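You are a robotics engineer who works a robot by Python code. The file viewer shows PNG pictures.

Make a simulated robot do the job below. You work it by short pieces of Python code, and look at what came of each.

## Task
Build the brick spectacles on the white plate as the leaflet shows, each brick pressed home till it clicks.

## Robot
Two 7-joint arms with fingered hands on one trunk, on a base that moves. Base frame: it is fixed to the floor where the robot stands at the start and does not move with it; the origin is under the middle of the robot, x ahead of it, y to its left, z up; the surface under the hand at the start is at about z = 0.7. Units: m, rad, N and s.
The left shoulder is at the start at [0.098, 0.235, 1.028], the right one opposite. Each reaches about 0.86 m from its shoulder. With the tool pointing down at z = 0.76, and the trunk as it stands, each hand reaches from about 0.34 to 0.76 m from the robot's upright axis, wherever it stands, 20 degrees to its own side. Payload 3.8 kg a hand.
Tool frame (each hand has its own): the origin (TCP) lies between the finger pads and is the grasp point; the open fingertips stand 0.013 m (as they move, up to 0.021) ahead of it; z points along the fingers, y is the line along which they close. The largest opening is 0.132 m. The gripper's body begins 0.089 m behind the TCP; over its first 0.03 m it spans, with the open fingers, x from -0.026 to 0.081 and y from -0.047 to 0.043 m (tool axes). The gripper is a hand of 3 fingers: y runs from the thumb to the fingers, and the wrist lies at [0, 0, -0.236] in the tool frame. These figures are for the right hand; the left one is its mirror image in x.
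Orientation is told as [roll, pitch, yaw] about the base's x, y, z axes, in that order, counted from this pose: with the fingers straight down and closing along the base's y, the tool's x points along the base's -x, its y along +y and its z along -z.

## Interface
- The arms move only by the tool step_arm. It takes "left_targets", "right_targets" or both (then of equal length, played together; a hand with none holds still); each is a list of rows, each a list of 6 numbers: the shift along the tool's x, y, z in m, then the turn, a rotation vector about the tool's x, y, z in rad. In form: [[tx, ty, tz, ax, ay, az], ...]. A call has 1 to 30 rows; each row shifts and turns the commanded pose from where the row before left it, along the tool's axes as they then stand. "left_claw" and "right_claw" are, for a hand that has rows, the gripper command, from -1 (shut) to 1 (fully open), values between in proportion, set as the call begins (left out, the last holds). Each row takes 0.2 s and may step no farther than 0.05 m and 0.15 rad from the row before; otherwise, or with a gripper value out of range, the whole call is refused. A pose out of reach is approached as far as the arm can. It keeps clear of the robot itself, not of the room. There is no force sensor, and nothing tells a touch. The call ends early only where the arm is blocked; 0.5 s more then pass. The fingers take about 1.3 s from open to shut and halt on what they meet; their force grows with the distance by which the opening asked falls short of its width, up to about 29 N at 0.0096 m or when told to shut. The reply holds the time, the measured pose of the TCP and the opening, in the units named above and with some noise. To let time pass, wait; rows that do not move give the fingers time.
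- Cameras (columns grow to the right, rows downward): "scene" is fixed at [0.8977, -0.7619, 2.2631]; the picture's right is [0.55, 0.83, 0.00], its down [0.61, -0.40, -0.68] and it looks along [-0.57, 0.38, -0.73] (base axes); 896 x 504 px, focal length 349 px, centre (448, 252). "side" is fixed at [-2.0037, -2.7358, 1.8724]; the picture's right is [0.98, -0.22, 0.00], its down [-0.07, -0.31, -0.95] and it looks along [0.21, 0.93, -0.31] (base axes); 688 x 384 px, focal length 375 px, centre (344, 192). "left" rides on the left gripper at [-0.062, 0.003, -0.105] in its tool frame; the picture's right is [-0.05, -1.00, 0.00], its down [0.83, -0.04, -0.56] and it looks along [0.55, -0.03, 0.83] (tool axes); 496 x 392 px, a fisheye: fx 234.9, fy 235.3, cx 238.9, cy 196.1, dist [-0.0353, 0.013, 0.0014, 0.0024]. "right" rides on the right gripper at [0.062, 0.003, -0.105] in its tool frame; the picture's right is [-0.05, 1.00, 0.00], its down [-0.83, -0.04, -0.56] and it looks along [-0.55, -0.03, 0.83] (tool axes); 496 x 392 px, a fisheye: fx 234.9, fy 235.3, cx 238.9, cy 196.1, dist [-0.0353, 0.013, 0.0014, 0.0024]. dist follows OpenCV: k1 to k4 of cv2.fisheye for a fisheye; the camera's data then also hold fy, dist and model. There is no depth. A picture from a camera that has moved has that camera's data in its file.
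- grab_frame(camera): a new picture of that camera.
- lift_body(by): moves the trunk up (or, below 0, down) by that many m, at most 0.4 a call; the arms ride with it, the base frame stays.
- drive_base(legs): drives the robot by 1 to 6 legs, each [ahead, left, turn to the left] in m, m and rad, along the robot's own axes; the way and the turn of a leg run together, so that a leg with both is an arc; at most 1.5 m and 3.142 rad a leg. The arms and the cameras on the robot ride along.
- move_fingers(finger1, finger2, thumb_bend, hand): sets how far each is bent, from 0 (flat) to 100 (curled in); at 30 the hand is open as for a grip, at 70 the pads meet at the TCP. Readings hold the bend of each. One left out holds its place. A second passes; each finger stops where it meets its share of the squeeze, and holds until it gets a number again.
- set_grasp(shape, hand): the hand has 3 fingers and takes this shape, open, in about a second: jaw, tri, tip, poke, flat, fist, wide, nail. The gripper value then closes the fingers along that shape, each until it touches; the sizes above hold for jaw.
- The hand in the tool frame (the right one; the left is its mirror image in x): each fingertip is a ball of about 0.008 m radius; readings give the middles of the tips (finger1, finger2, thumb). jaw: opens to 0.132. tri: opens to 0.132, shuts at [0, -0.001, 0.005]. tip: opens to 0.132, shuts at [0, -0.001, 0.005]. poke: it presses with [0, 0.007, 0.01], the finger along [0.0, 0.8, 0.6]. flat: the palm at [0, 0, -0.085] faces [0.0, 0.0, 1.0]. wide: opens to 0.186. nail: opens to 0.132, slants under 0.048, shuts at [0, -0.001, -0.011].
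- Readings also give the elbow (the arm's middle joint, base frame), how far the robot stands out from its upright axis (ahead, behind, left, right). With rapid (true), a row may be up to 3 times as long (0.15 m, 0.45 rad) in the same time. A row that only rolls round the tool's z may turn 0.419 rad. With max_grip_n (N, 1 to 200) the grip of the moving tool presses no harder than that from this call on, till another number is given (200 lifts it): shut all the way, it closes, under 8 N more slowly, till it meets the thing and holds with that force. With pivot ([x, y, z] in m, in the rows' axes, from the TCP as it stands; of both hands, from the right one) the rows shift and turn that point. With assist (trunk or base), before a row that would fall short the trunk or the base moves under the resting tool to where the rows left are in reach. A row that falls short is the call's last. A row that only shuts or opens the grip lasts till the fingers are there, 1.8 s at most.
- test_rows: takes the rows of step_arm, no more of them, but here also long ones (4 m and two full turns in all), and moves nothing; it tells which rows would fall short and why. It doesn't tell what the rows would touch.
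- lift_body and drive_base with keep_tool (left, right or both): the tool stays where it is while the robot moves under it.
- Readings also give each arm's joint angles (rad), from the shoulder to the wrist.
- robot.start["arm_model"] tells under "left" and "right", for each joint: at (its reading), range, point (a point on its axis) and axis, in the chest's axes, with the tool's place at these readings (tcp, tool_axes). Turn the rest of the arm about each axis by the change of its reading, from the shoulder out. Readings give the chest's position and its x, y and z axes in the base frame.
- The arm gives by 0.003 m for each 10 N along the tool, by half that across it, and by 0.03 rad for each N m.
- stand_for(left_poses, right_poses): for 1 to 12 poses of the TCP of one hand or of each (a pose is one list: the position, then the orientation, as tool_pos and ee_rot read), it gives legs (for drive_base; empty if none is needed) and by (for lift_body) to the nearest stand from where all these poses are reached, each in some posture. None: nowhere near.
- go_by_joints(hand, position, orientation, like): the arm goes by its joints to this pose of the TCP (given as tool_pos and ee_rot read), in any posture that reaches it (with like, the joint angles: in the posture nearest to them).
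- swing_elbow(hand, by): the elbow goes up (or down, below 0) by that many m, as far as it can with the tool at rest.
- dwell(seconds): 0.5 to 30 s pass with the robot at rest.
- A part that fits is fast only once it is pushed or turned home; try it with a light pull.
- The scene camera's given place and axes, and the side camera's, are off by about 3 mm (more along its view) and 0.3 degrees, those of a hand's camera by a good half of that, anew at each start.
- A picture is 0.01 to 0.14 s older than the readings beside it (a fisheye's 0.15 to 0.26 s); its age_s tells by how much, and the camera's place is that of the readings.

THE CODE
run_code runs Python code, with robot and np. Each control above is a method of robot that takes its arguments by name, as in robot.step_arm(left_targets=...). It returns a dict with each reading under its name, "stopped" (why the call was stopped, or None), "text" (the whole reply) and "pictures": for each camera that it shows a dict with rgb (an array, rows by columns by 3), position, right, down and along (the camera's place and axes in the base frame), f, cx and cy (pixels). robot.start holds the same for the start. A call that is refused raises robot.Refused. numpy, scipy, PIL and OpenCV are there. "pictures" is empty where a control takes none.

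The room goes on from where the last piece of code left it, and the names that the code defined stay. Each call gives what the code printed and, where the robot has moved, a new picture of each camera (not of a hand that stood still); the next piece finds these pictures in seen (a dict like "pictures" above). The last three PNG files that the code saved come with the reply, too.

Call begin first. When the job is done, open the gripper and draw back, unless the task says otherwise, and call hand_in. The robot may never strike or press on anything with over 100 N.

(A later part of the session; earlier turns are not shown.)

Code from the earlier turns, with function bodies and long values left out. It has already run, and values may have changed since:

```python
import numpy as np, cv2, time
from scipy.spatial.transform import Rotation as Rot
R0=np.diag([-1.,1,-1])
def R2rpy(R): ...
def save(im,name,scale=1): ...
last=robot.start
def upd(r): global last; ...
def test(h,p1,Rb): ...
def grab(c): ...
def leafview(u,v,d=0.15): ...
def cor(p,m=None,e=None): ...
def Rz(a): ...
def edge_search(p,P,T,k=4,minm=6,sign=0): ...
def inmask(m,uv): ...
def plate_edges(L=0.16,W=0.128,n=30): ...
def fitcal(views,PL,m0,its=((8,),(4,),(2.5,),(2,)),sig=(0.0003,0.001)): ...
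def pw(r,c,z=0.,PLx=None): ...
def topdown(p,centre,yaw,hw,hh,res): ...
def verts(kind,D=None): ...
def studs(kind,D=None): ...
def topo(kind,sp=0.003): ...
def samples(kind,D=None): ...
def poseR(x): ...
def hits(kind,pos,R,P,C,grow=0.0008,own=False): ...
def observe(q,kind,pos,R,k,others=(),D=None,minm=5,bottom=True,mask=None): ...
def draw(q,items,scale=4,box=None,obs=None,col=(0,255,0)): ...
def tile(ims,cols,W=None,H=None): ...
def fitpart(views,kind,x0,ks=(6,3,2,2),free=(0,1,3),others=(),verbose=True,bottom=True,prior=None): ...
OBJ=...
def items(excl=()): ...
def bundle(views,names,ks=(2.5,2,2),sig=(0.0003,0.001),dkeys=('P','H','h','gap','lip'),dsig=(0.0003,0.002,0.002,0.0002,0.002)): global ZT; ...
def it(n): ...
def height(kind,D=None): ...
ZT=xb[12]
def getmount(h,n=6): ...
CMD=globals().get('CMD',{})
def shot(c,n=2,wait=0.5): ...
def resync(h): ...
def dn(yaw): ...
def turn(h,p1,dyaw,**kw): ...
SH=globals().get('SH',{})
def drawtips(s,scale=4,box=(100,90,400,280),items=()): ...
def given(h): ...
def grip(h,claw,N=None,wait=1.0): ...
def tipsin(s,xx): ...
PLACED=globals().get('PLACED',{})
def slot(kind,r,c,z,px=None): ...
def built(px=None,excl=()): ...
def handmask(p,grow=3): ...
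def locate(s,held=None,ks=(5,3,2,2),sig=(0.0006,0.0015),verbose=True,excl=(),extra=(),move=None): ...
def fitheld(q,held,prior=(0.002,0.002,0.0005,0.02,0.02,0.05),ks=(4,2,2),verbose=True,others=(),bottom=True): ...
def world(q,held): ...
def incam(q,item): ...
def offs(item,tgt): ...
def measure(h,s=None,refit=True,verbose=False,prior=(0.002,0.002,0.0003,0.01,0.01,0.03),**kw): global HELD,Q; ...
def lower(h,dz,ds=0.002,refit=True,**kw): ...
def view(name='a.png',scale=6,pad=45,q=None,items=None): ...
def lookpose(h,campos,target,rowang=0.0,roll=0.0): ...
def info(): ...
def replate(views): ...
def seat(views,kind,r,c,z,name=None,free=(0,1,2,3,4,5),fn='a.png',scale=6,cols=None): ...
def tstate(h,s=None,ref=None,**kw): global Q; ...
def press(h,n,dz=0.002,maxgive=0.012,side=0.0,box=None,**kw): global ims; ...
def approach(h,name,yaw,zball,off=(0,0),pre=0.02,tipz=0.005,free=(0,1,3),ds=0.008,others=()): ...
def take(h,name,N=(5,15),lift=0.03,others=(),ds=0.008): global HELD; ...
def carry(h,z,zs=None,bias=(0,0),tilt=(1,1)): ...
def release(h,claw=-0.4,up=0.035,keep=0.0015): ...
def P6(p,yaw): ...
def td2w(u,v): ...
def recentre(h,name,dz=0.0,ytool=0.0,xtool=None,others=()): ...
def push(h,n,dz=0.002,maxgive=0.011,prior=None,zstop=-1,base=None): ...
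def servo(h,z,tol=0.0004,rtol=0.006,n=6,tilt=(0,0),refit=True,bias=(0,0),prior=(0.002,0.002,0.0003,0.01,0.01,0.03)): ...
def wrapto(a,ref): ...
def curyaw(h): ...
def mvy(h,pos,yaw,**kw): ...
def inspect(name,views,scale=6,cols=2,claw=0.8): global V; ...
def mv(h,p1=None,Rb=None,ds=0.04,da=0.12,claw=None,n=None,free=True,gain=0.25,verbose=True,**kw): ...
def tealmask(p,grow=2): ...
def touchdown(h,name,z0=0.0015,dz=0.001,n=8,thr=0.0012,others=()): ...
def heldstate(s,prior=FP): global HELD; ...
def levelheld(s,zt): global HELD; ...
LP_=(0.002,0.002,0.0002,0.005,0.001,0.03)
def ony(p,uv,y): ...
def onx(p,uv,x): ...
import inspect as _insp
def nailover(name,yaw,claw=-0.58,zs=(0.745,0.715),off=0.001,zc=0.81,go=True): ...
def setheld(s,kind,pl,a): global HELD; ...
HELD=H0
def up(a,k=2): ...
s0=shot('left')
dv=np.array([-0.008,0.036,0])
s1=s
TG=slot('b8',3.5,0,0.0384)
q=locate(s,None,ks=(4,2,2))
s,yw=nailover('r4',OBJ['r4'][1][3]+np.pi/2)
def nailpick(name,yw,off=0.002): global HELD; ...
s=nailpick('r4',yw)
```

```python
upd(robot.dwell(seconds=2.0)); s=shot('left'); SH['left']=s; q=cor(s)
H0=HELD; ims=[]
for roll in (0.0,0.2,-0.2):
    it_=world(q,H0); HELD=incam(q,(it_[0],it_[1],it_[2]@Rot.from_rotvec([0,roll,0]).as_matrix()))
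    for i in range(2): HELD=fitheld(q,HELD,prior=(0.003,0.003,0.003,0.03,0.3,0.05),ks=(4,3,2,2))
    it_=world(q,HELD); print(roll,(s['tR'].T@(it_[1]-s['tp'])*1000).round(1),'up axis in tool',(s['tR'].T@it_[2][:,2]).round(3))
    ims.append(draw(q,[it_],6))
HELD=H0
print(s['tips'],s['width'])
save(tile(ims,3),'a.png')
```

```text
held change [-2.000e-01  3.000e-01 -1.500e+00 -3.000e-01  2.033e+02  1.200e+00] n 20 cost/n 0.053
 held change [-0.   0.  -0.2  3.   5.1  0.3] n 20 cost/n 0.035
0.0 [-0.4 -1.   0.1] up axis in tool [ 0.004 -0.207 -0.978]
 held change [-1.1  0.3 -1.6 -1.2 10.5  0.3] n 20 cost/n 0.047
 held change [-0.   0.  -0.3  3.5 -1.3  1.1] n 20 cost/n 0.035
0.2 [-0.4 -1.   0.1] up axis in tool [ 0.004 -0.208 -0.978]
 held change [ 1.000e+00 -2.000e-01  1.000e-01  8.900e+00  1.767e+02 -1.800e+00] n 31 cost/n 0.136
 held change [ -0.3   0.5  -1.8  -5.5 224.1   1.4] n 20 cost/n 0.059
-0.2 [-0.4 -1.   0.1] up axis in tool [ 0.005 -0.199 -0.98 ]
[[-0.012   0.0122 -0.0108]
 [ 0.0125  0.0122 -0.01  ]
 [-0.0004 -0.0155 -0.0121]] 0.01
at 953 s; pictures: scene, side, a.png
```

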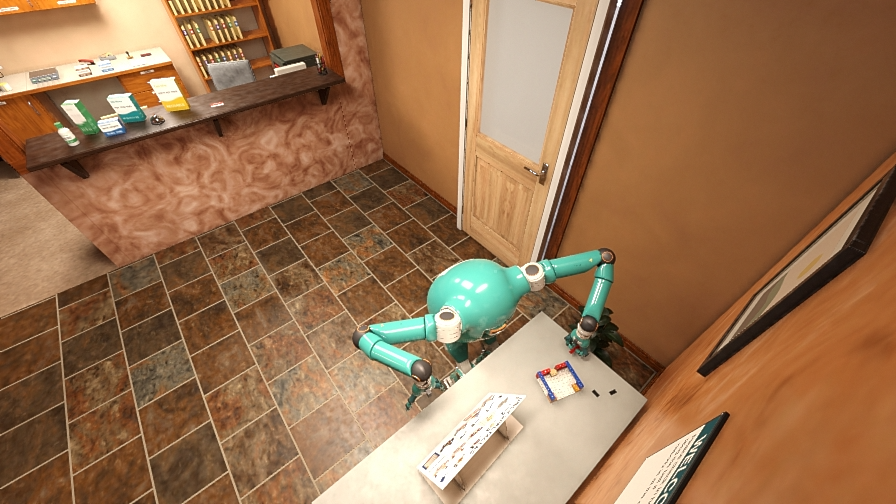

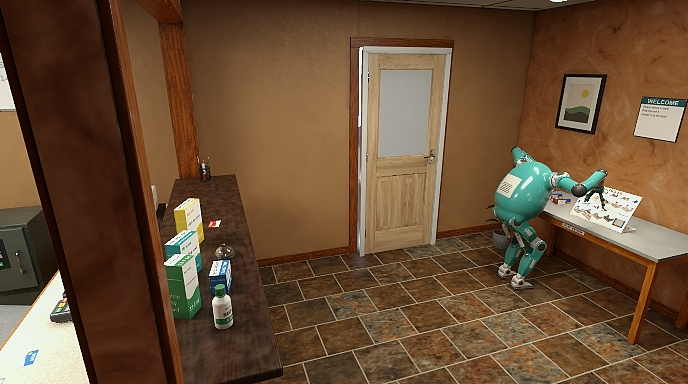

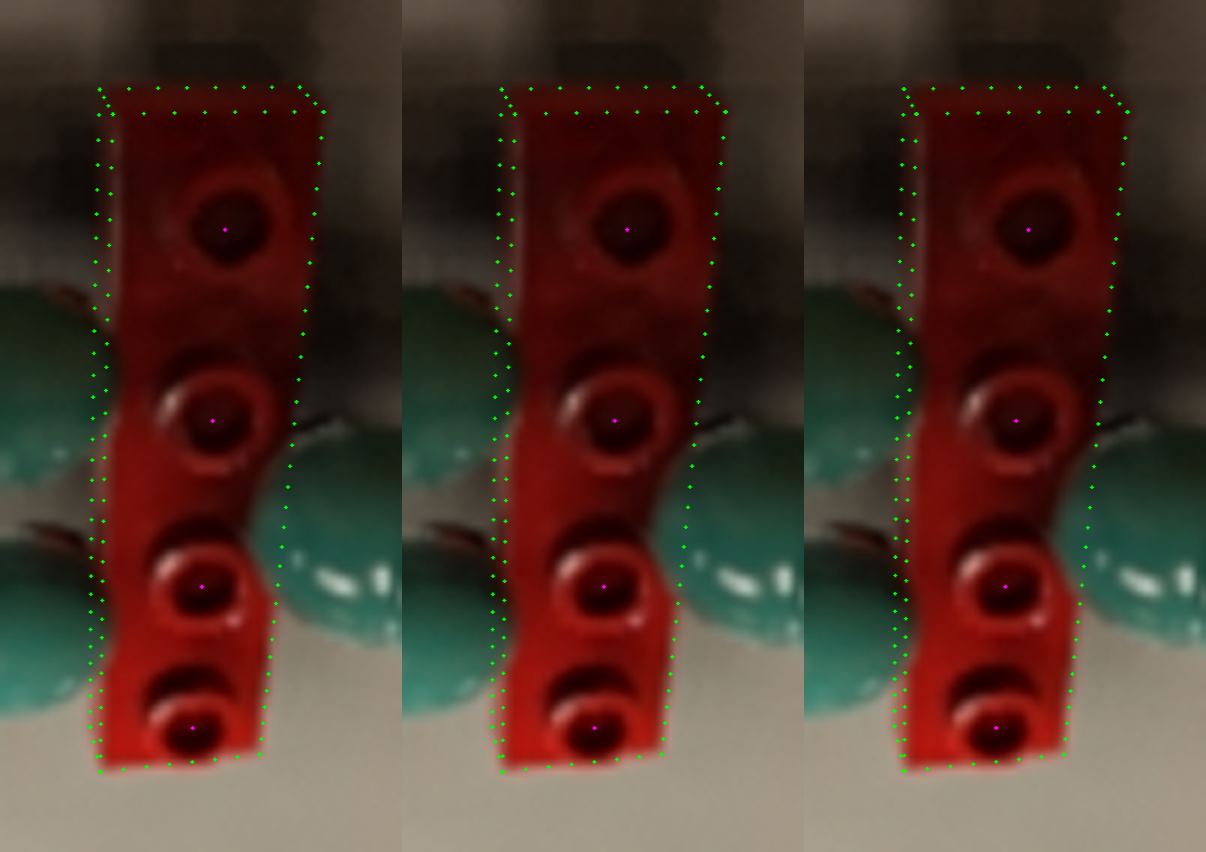

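```python
it_=world(q,H0); HELD=incam(q,(it_[0],it_[1],it_[2]@Rot.from_rotvec([0,0.2,0]).as_matrix()))
RP=(0.002,0.002,0.0015,0.01,0.1,0.03)
for i in range(2): HELD=fitheld(q,HELD,prior=(0.003,0.003,0.003,0.02,0.3,0.05),ks=(4,3,2,2))
def hs(s,prior=RP):
    global HELD
    q=cor(s); HELD=fitheld(q,HELD,prior=prior); it_=world(q,HELD)
    print('in tool',(s['tR'].T@(it_[1]-s['tp'])*1000).round(1),'up',(s['tR'].T@it_[2][:,2]).round(3),'w',s['width']); return q
yawP=OBJ['plate'][1][3]; TG=slot('r4',0,4.5,0.0384); print(TG[1])
s=mv('left',np.r_[CMD['left'][0][:2],0.735],ds=0.008,free=False,verbose=False); hs(s)
s=mv('left',np.r_[CMD['left'][0][:2],0.78],ds=0.015,verbose=False); hs(s)
s=mv('left',np.r_[TG[1][:2],0.78],dn(yawP+np.pi/2),ds=0.02); q=hs(s); q=hs(s)
save(draw(q,[world(q,HELD)],6),'a.png')
```

```text
held change [-1.1  0.3 -1.6 -0.7  9.9  0.9] n 20 cost/n 0.048
 held change [-0.   0.  -0.2  2.1 -0.3  0.1] n 20 cost/n 0.035
[0.58886546 0.01571847 0.74398784]
 held change [ 0.1 -0.1 -0.4 -0.6 15.4 -5.4] n 30 cost/n 0.035
in tool [-0.7 -1.2  0.1] up [ 0.002 -0.223 -0.975] w 0.01
 held change [-0.   0.  -0.1  0.5 -6.4  0. ] n 28 cost/n 0.021
in tool [-0.7 -0.9 -0. ] up [ 0.003 -0.217 -0.976] w 0.01
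left at [0.5888 0.015  0.7801] yaw 1.34 err mm [-0.1 -0.7  0.1] mrad [-1.  4. -2.] w 0.0099
 held change [ 0.1 -0.1  0.2  0.1 21.5 -0.7] n 31 cost/n 0.088
in tool [-0.7 -1.2  0.1] up [ 0.003 -0.238 -0.971] w 0.0099
 held change [ 0.  -0.   0.1 -1.1 -0.6 -0.8] n 35 cost/n 0.093
in tool [-0.6 -1.2  0.2] up [ 0.002 -0.237 -0.971] w 0.0099
at 959 s; pictures: scene, left, side, a.png
```

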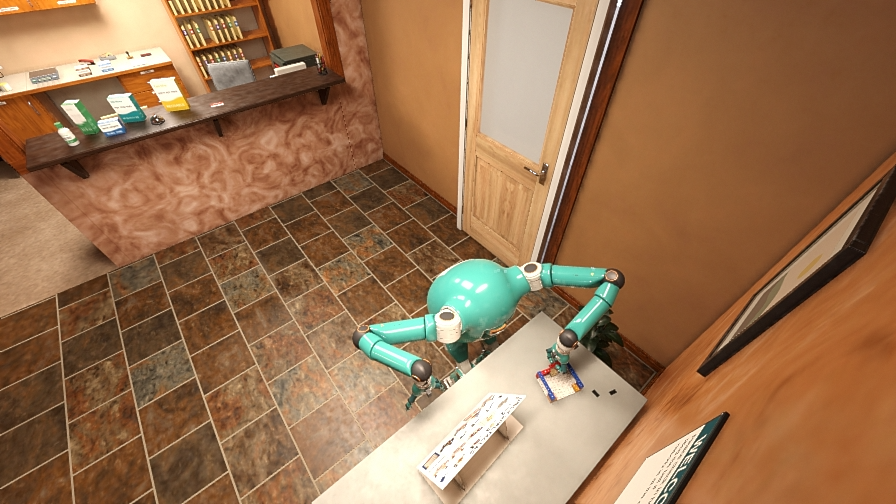

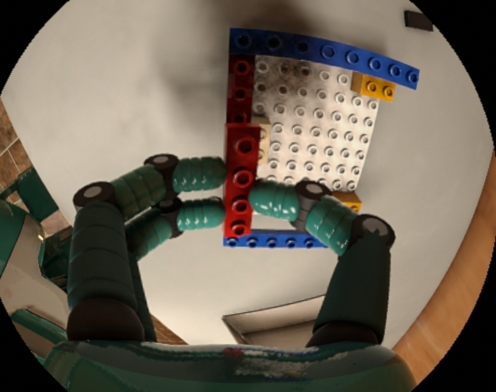

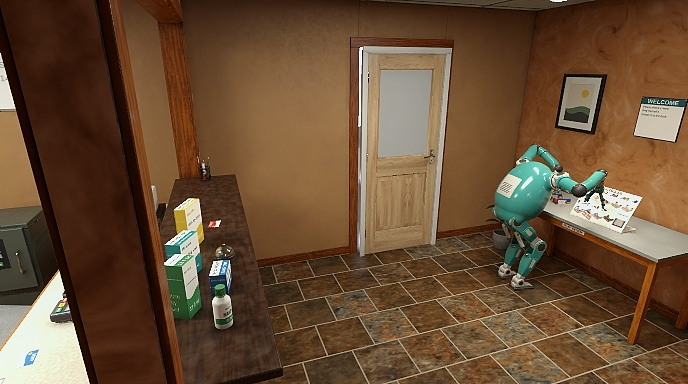

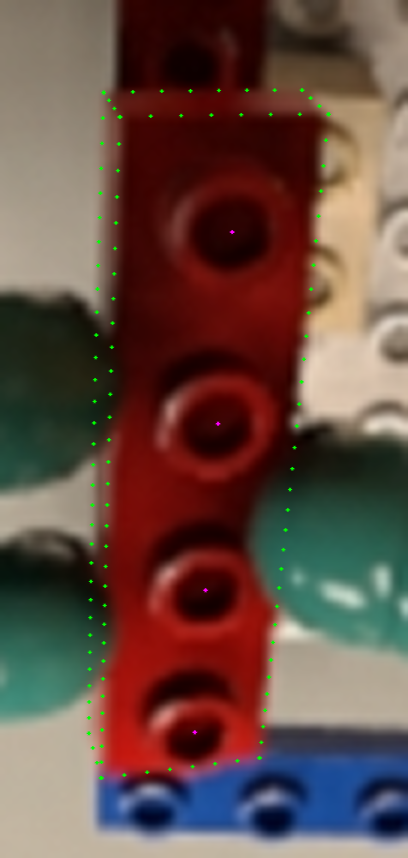

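```python
p1,R1=carry('left',0.022,zs=yawP+np.pi/2,tilt=(0,1)); print(p1,R2rpy(R1))
s=mv('left',p1,R1,ds=0.008,da=0.05)
RQ=(0.002,0.002,0.0005,0.005,0.03,0.03)
d,rv=measure('left',s,prior=RQ)
d,rv=servo('left',0.013,tol=0.0005,prior=RQ,rtol=0.008)
d,rv=servo('left',0.0075,tol=0.0004,prior=RQ,rtol=0.008)
view(scale=6)
```

```text
[0.58754966 0.01541331 0.7659144 ] [-2.39707568e-01  8.22576274e-04  1.34515109e+00]
left at [0.5867 0.0157 0.7656] yaw 1.342 err mm [-0.9  0.3 -0.4] mrad [ 5. -0. -3.] w 0.0099
  off mm [-0.58 -0.57 21.36] mrad [ 6. -1.  1.] | tool-cmd [-0.4 -0.5 -0.5] e [ 0.2 -0.8 -0.3 -0.3 -0.   0.8] w 0.0099
  off mm [-0.38 -0.56 21.45] mrad [ 6. -3. -0.] | tool-cmd [-0.3 -0.6 -0.4] e [ 0.3 -0.8 -0.1 -0.3 -0.   0.5] w 0.0099
  off mm [-0.09 -0.5  13.65] mrad [ 6. -1.  3.] | tool-cmd [-0.3 -0.9  0.2] e [ 0.3  0.5 -0.8  0.2 -0.2  0.7] w 0.0099
  off mm [-0.2  -0.48 13.62] mrad [ 7. -1.  3.] | tool-cmd [-0.5 -1.1  0.4] e [ 0.2  0.5 -0.9  0.3 -0.1  0.6] w 0.0099
  off mm [-0.17 -0.46 13.66] mrad [ 7. -2.  3.] | tool-cmd [-0.5 -1.1  0.4] e [ 0.2  0.5 -0.9  0.2 -0.1  0.7] w 0.0097
  off mm [-0.16  0.45  6.96] mrad [  7. -12.   3.] | tool-cmd [-0.4 -0.5  0.1] e [-0.2 -0.4  0.6 -0.9 -0.2  1.7] w 0.0096
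  off mm [0.03 0.43 6.99] mrad [  8. -15.   2.] | tool-cmd [-0.4 -0.3 -0.1] e [-0.2 -0.4  0.7 -1.  -0.1  1.3] w 0.0096
  off mm [0.02 0.4  6.89] mrad [  8. -19.   2.] | tool-cmd [-0.4 -0.1 -0.3] e [-0.1 -0.4  0.7 -1.  -0.1  1.3] w 0.0096
at 967 s; pictures: scene, left, side, a.png
```

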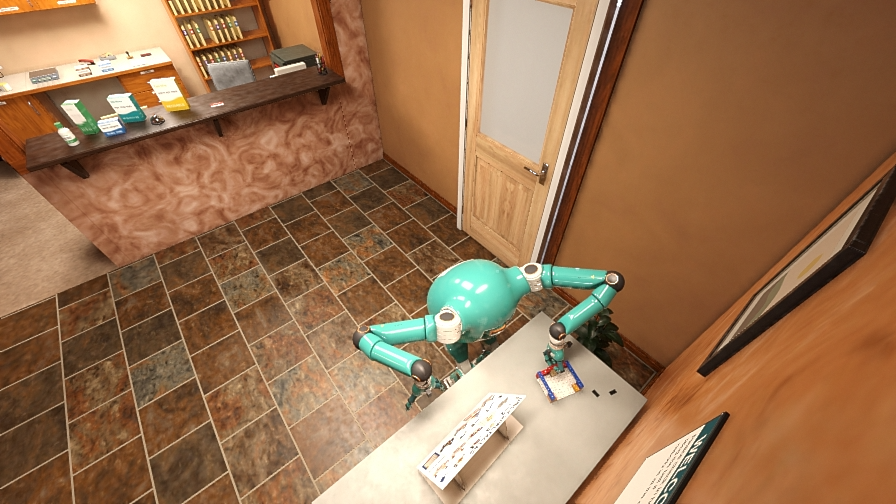

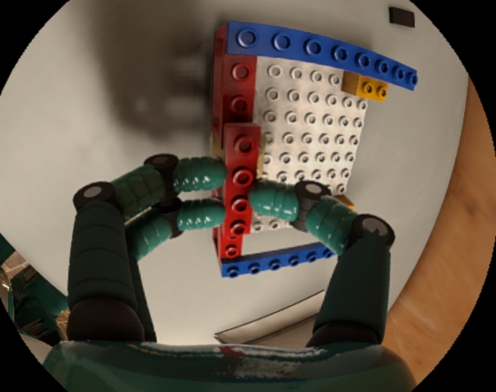

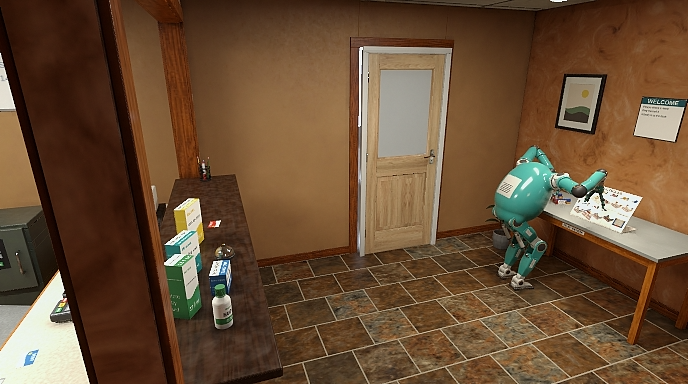

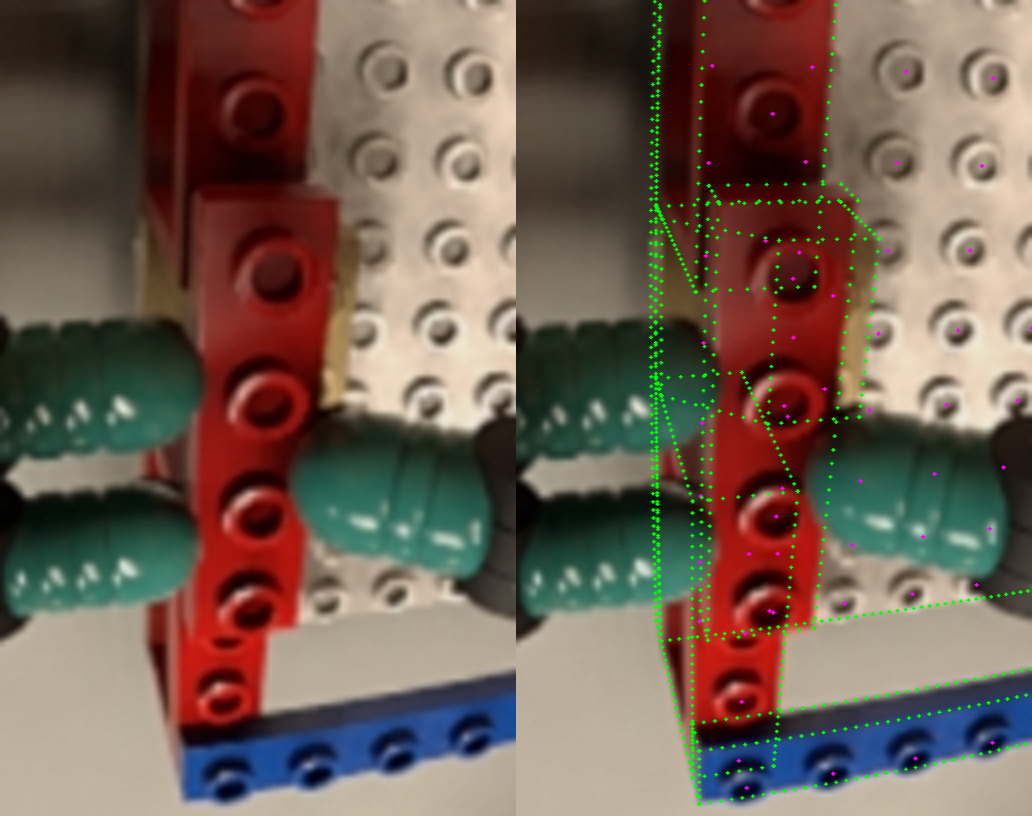

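```python
g0=Q['tp']-CMD['left'][0]
RQ2=(0.002,0.002,0.001,0.008,0.04,0.03)
for i in range(9):
    d,rv=lower('left',0.0013,prior=RQ2); g=Q['tp']-CMD['left'][0]
    if g[2]-g0[2]>0.0026: break
    if np.abs(d[:2]).max()>0.0015: print('off'); break
view(scale=6)
```

```text
off mm [0.05 0.38 5.79] mrad [  7. -25.   1.] | tool-cmd [-0.3 -0.1  0. ] e [-0.9  0.1 -0.7  0.3 -0.1  0.9] w 0.0096
  off mm [0.09 0.34 4.65] mrad [  7. -25.  -0.] | tool-cmd [-0.3 -0.1  0.1] e [-0.4  0.3  1.2 -1.2 -0.4 -2.1] w 0.0096
  off mm [-0.31 -0.14  3.65] mrad [  8. -12.   0.] | tool-cmd [-0.7 -0.6  0.4] e [-2.  -0.  -1.3  0.2  0.4  1.5] w 0.0096
  off mm [ 0.13 -0.39  2.71] mrad [ 7. -8.  0.] | tool-cmd [-0.3 -1.   0.7] e [-0.5 -1.2 -0.7 -0.5  0.4  0.5] w 0.0096
  off mm [ 0.3  -0.57  1.95] mrad [ 5. -1. -2.] | tool-cmd [-0.3 -1.1  1.5] e [ 1.  -0.9 -0.6  0.1 -1.   1. ] w 0.0098
  off mm [ 0.32 -0.73  0.73] mrad [ 7. -2. -4.] | tool-cmd [-0.4 -1.   1.4] e [-0.1 -1.5 -0.4 -0.2 -0.6  1.3] w 0.0098
  off mm [ 0.26 -0.58 -0.48] mrad [ 5.  1. -5.] | tool-cmd [-0.3 -1.   1.3] e [-0.5 -1.  -0.2 -0.4 -0.3  1.6] w 0.0098
  off mm [ 0.21 -0.45 -0.85] mrad [ 1. -0. -2.] | tool-cmd [-0.1 -0.9  1.8] e [-0.1 -0.7 -0.  -0.1 -0.5  1.4] w 0.0104
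  off mm [ 0.27 -0.57 -0.9 ] mrad [-1. -7. -2.] | tool-cmd [ 0.1 -1.   2.7] e [-0.8 -1.  -1.1  0.4 -0.6  1.7] w 0.0104
at 975 s; pictures: scene, left, side, a.png
```

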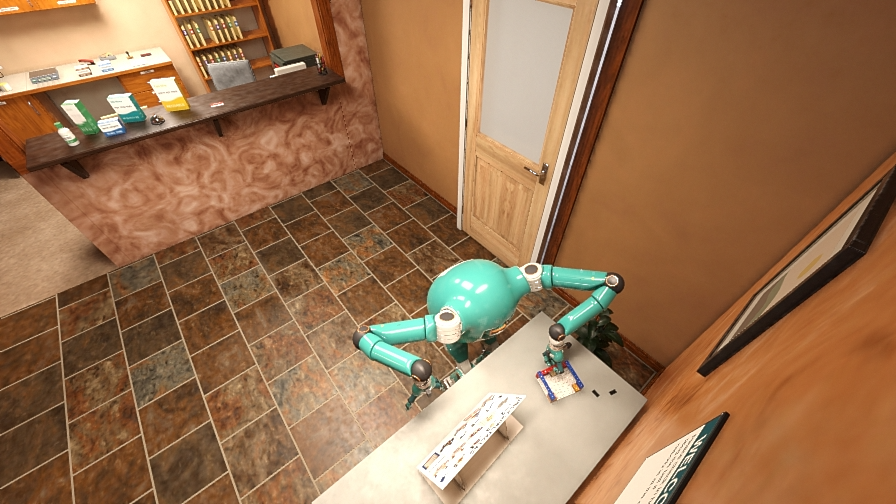

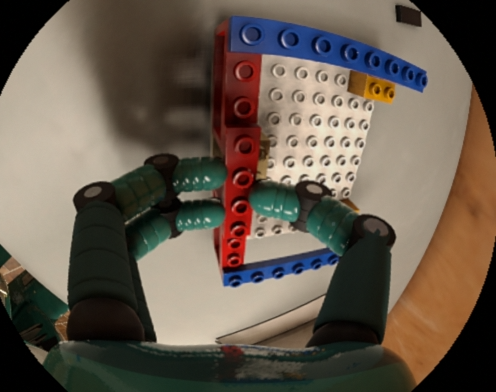

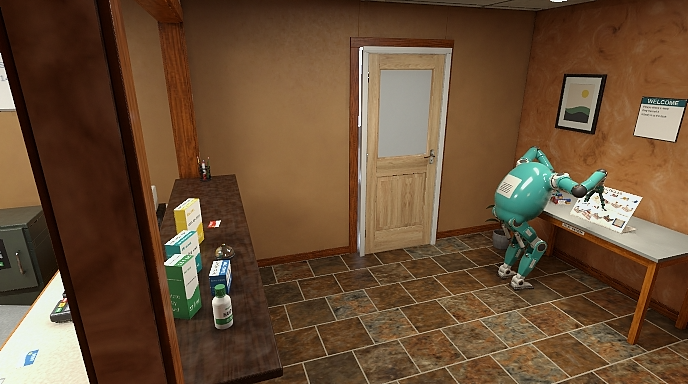

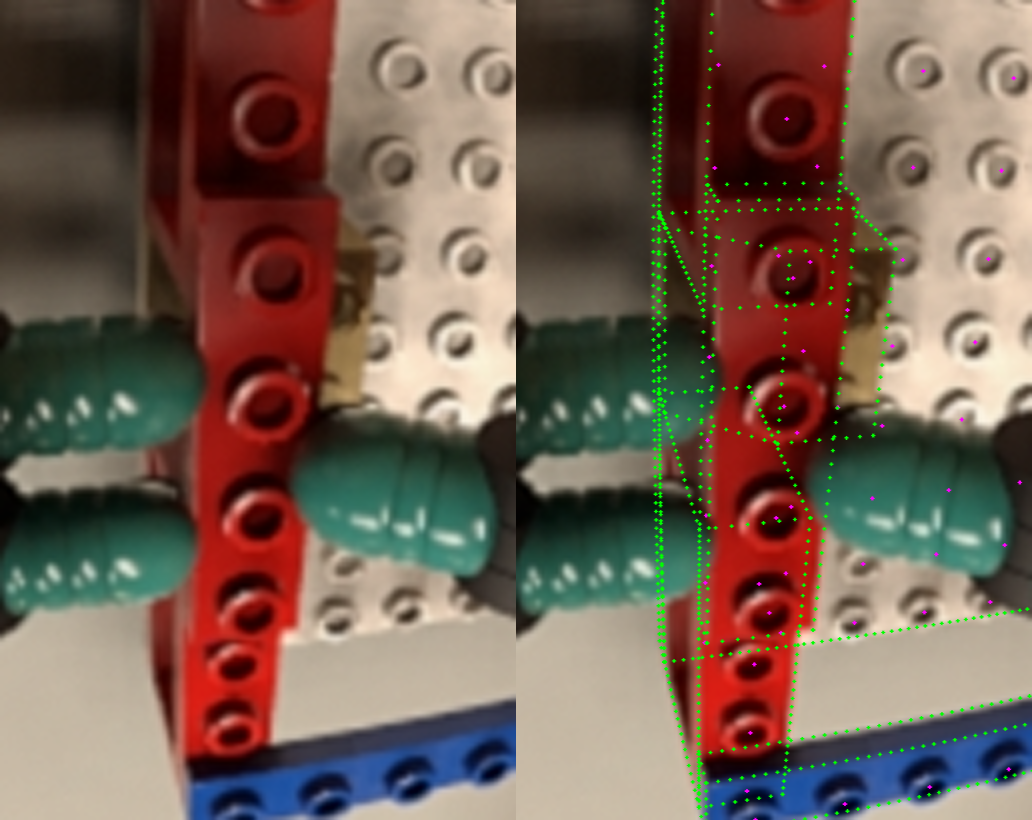

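```python
def saferelease(claw=-0.5,rise=(0.004,0.006,0.03)):
    h='left'; g=Q['tp']-CMD[h][0]
    mv(h,CMD[h][0]+[0,0,max(0,g[2]-g0[2]-0.001)],ds=0.003,free=False,verbose=False)
    grip(h,claw,None,0.6); s=shot(h); ims=[]
    for dz in (0,)+tuple(rise):
        if dz: s=mv(h,CMD[h][0]+[0,0,dz],ds=0.006,free=False,verbose=False)
        q=locate(s,None,ks=(5,3,2,2),extra=[TG],move=0.004,verbose=False); e=q['position']-cor(s)['position']
        print('rise',dz,'plate apparent shift mm',(-e*1000).round(1)); ims.append(draw(q,[TG],3,(150,100,330,290)))
        if np.linalg.norm(e)>0.003: print('PLATE MOVED, stop'); break
    save(tile(ims,2),'a.png'); return s
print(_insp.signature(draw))
s=saferelease()
```

```text
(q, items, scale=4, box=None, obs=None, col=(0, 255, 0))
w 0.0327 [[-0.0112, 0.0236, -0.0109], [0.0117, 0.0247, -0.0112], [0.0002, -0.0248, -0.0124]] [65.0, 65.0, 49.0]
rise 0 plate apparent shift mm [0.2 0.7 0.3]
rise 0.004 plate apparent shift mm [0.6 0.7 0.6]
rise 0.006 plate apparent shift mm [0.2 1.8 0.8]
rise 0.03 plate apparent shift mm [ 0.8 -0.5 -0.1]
at 983 s; pictures: scene, left, side, a.png
```

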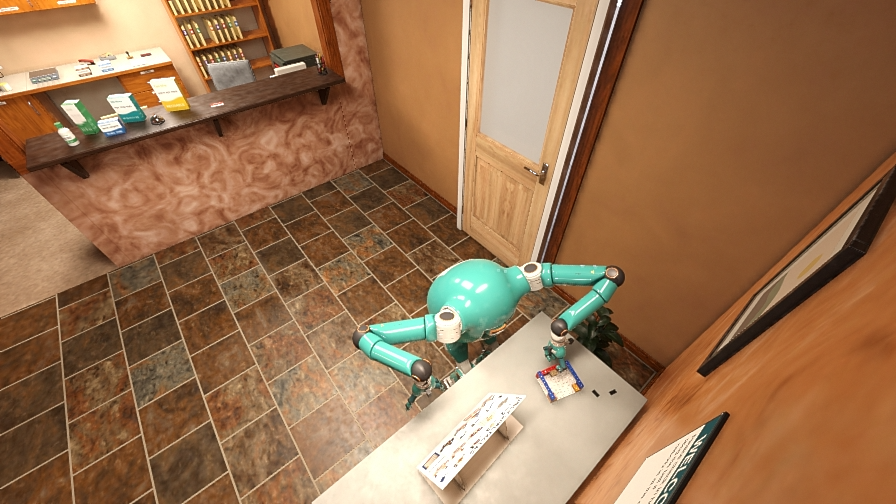

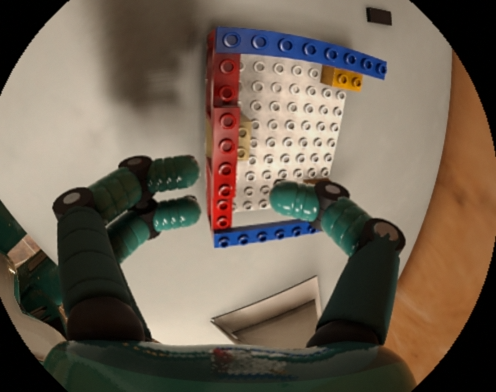

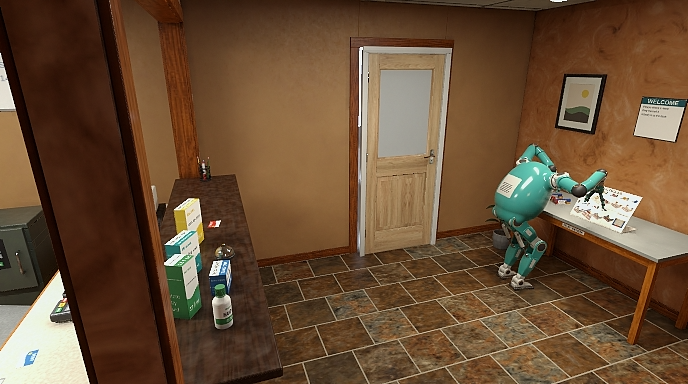

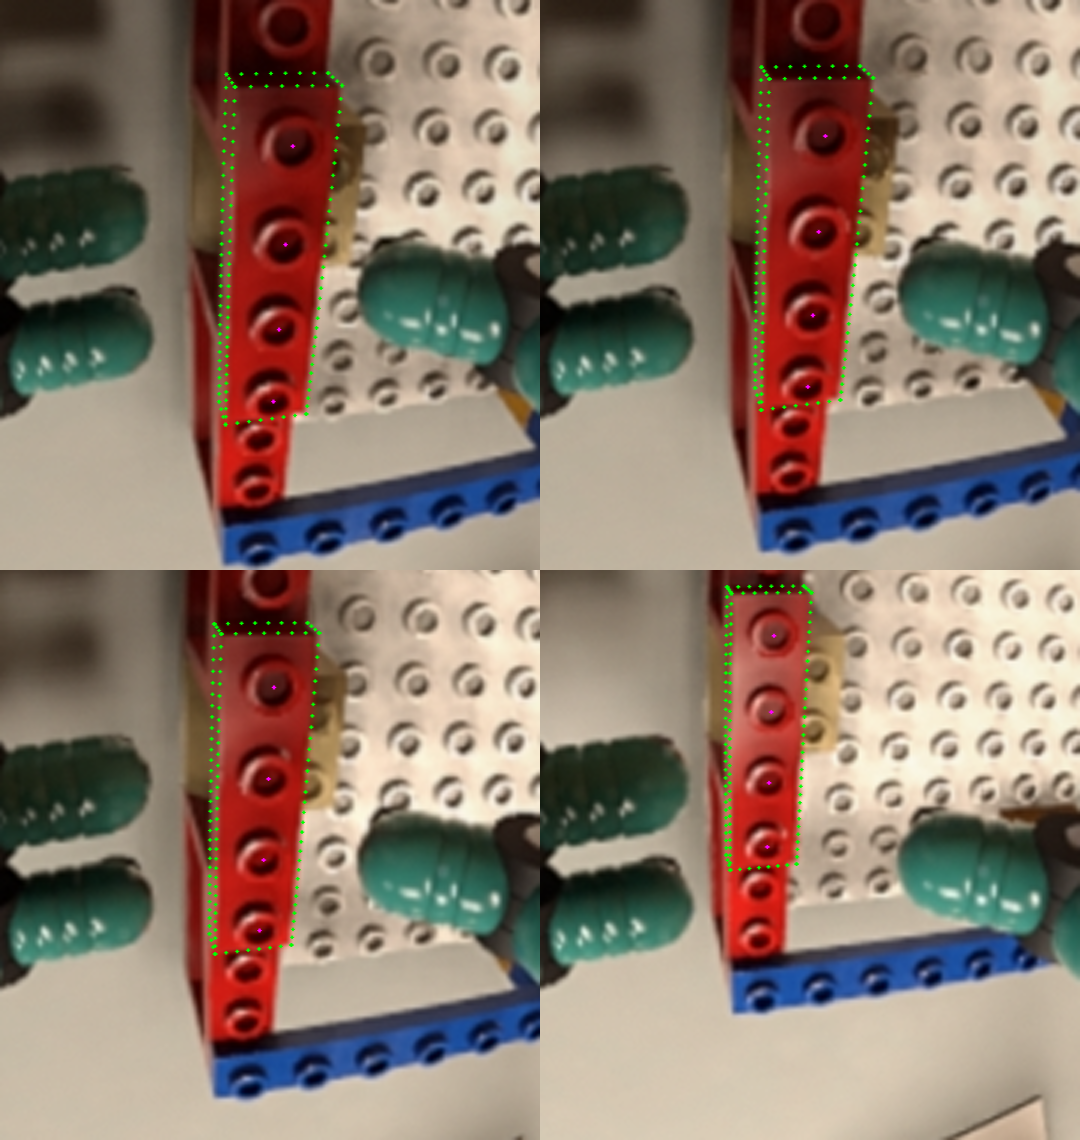

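```python
PLACED['r4']=('r4',0,4.5,0.0384); OBJ.pop('r4')
s=mv('left',np.r_[CMD['left'][0][:2],0.805],dn(yawP+np.pi/2),verbose=False)
upd(robot.set_grasp(shape='jaw',hand='left'))
d=inspect('r4',[(0.0,0.0,0.79,1.57),(0.0,0.0,0.785,0.0),(0.03,0.0,0.785,0.0),(0.0,0.0,0.785,2.7)],scale=6,claw=0.8)
```

```text
w 0.1172 [[-0.0118, 0.0675, 0.0045], [0.012, 0.0672, 0.0045], [0.0008, -0.0688, 0.0045]] [34.0, 34.0, 35.0]
[2.505, 1.169, -2.03, 2.276, -1.426, 1.042, 2.368]
plate moved mm/mrad [-0.6  0.7 -0.2 -1.3] scatter [0.6 0.1 0.4 1.5]
r4 seat off mm [ 0.02 -0.02 -0.21] mrad [  5. -10.  -2.]
at 999 s; pictures: scene, left, side, a.png
```

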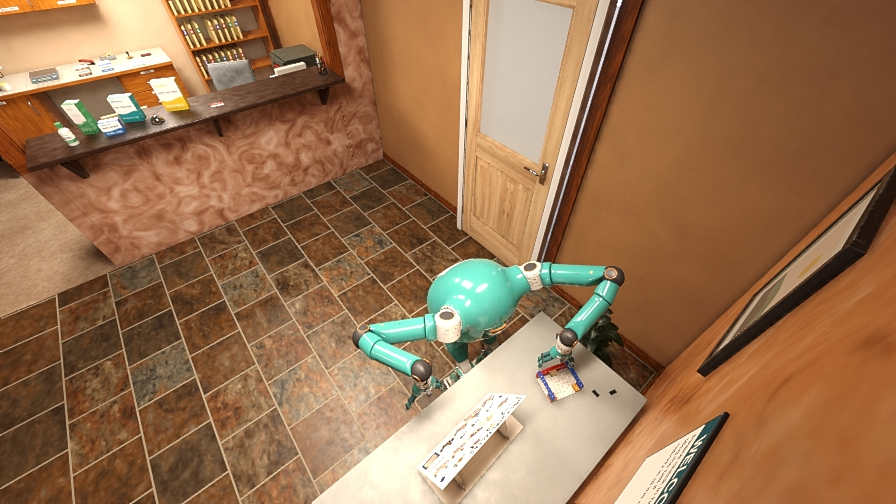

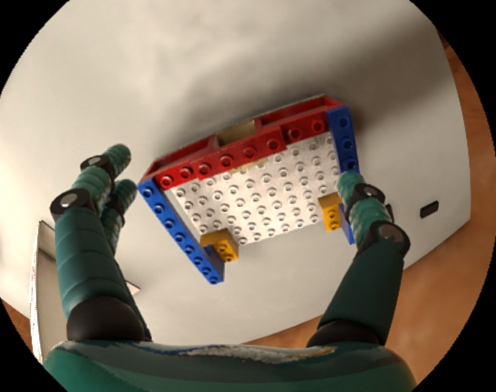

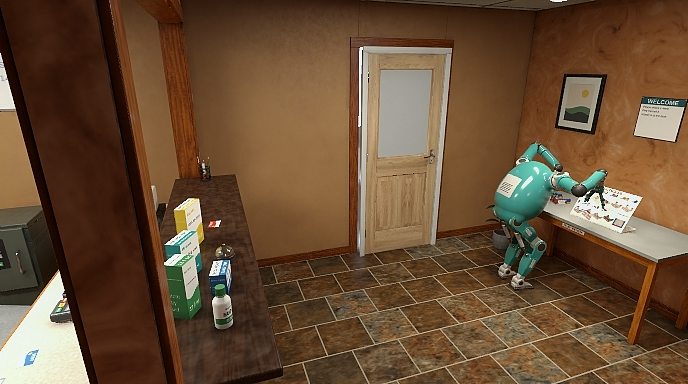

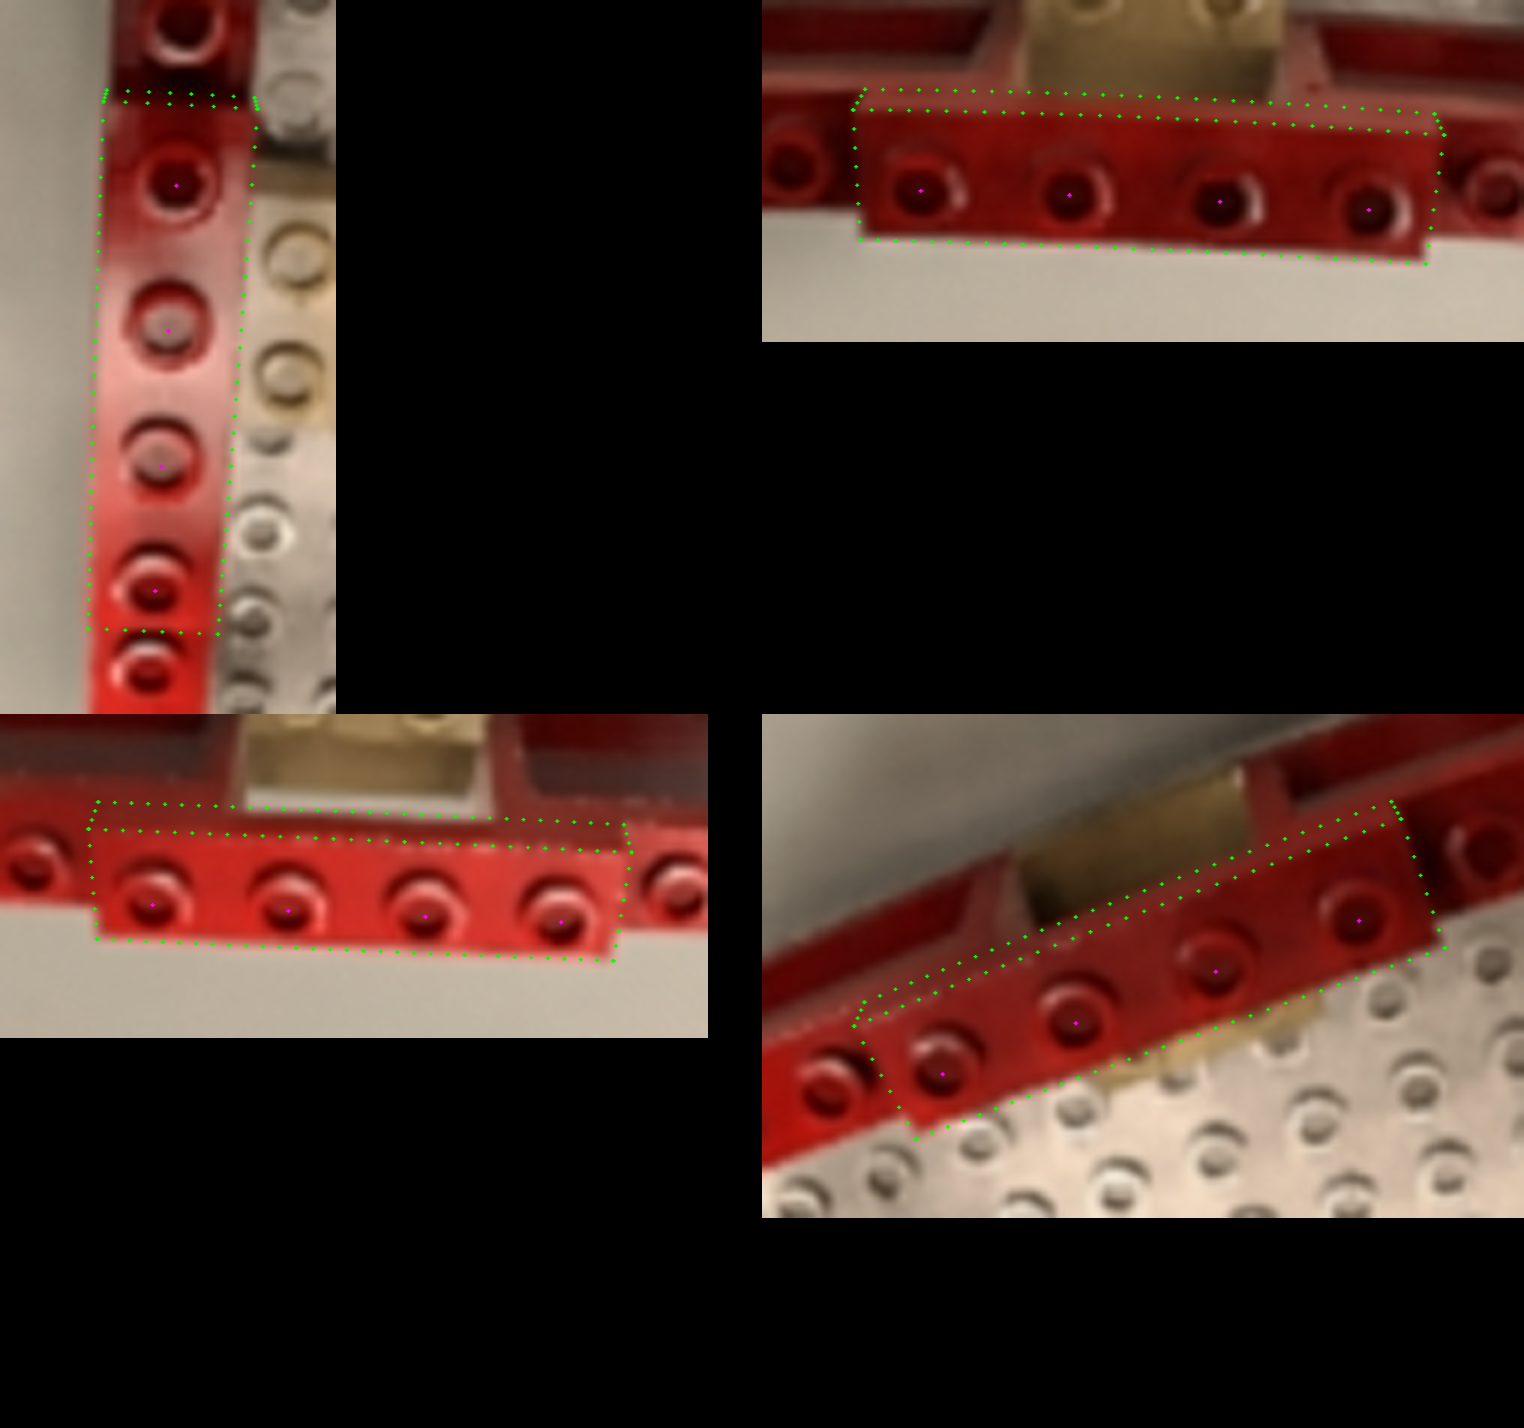

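```python
def toppress(name,along=0.0,yaw=None,maxgive=0.006,top=0.0098,dz=0.0015,n=9,zc=0.785,lat=0.0):
    """two fingertips of the shut jaw on the part's centre line"""
    global TG,Q
    h='left'; k,r,c,z=PLACED[name]; TG=slot(k,r,c,z); yp=OBJ['plate'][1][3]
    ax=TG[2][:,0] if k=='b8' else TG[2][:,1]
    if yaw is None: yaw=yp if k=='b8' else yp+np.pi/2
    R=dn(yaw); tp=np.array(last['left_fingertips']); f=tp[:2].mean(0)
    pc=TG[1]+ax*along+[0,0,top+0.008]-R@f+R[:,1]*lat
    mv(h,np.r_[CMD[h][0][:2],max(zc,CMD[h][0][2])],verbose=False)
    mvy(h,np.r_[pc[:2],zc],yaw,verbose=False)
    s=mv(h,pc+[0,0,0.004],ds=0.008,verbose=False); q,df=tstate(h,s)
    e=(pc-q['tp']); e[2]=0
    if np.linalg.norm(e)>0.0008: s=mv(h,CMD[h][0]+e*0.8,free=False,verbose=False); q,df=tstate(h,s)
    d0=df.copy(); ims=[draw(q,[TG],3,(150,100,330,290))]
    for i in range(n):
        s=mv(h,CMD[h][0]-[0,0,dz],ds=0.003,free=False,verbose=False); q,df=tstate(h,s)
        if df[2]-d0[2]>maxgive: break
        if np.hypot(*(df-d0)[:2])>0.0028 or np.hypot(*q['e'][:2])>0.0033: print('sideways, stop'); break
    ims.append(draw(q,[TG],3,(150,100,330,290)))
    s=mv(h,np.r_[CMD[h][0][:2],pc[2]+0.004],ds=0.004,free=False,verbose=False); q,df=tstate(h,s)
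    ims.append(draw(q,[TG],3,(150,100,330,290)))
    if np.linalg.norm(q['e'][:3])<0.0035: s=mv(h,np.r_[CMD[h][0][:2],zc],ds=0.015,verbose=False)
    else: print('plate may have moved')
    return ims
grip('left',-1,200,0.8)
ims=toppress('r4'); save(tile(ims,3),'a.png')
```

```text
w 0.0 [[-0.0123, -0.0017, 0.0029], [0.0125, -0.0006, 0.0029], [-0.0004, -0.002, 0.0007]] [74.0, 74.0, 74.0]
  tcp [-1.6 -0.1 25.3] give [-0.6 -0.   0.3] tips [[0.0, 12.0, 22.0], [-1.0, -13.0, 22.0], [0.0, 0.0, 25.0]] e [-1.2  0.1 -0.5  0.1  0.3 -0. ]
  tcp [-1.7 -0.  23.7] give [-0.6  0.1  0.2] tips [[0.0, 12.0, 21.0], [-1.0, -13.0, 21.0], [0.0, 0.0, 23.0]] e [-1.4  0.  -0.3 -0.1  0.4  0.5]
  tcp [-1.8 -0.2 23.1] give [-0.7 -0.1  1.2] tips [[-0.0, 12.0, 20.0], [-1.0, -13.0, 20.0], [0.0, 0.0, 22.0]] e [-0.1  0.  -0.5  0.1 -0.2 -0.7]
  tcp [-1.3 -0.4 23.1] give [-0.4 -0.4  2.6] tips [[0.0, 12.0, 20.0], [-1.0, -13.0, 20.0], [1.0, 0.0, 22.0]] e [-0.2  0.1 -0.5  0.1 -0.1 -0.9]
  tcp [-1.5 -0.3 22.8] give [-0.5 -0.3  3.9] tips [[0.0, 12.0, 20.0], [-1.0, -13.0, 20.0], [1.0, 0.0, 22.0]] e [-0.2  0.  -0.5  0.  -0.1 -1. ]
  tcp [-1.6 -0.3 22.6] give [-0.6 -0.3  5.2] tips [[0.0, 12.0, 20.0], [-1.0, -13.0, 20.0], [0.0, 0.0, 22.0]] e [-0.8 -0.9 -0.2 -0.3  0.2 -0.4]
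  tcp [-1.7 -0.3 22.5] give [-0.7 -0.2  6.6] tips [[-1.0, 12.0, 21.0], [-1.0, -12.0, 21.0], [-1.0, 0.0, 22.0]] e [-0.8 -0.9 -0.1 -0.3  0.3 -0.5]
  tcp [-2.3 -0.2 24.5] give [-1.3 -0.  -0.2] tips [[-1.0, 11.0, 22.0], [-2.0, -12.0, 21.0], [-1.0, 0.0, 24.0]] e [-0.9 -0.7 -0.2 -0.1  0.4 -1.1]
at 1019 s; pictures: scene, left, side, a.png
```

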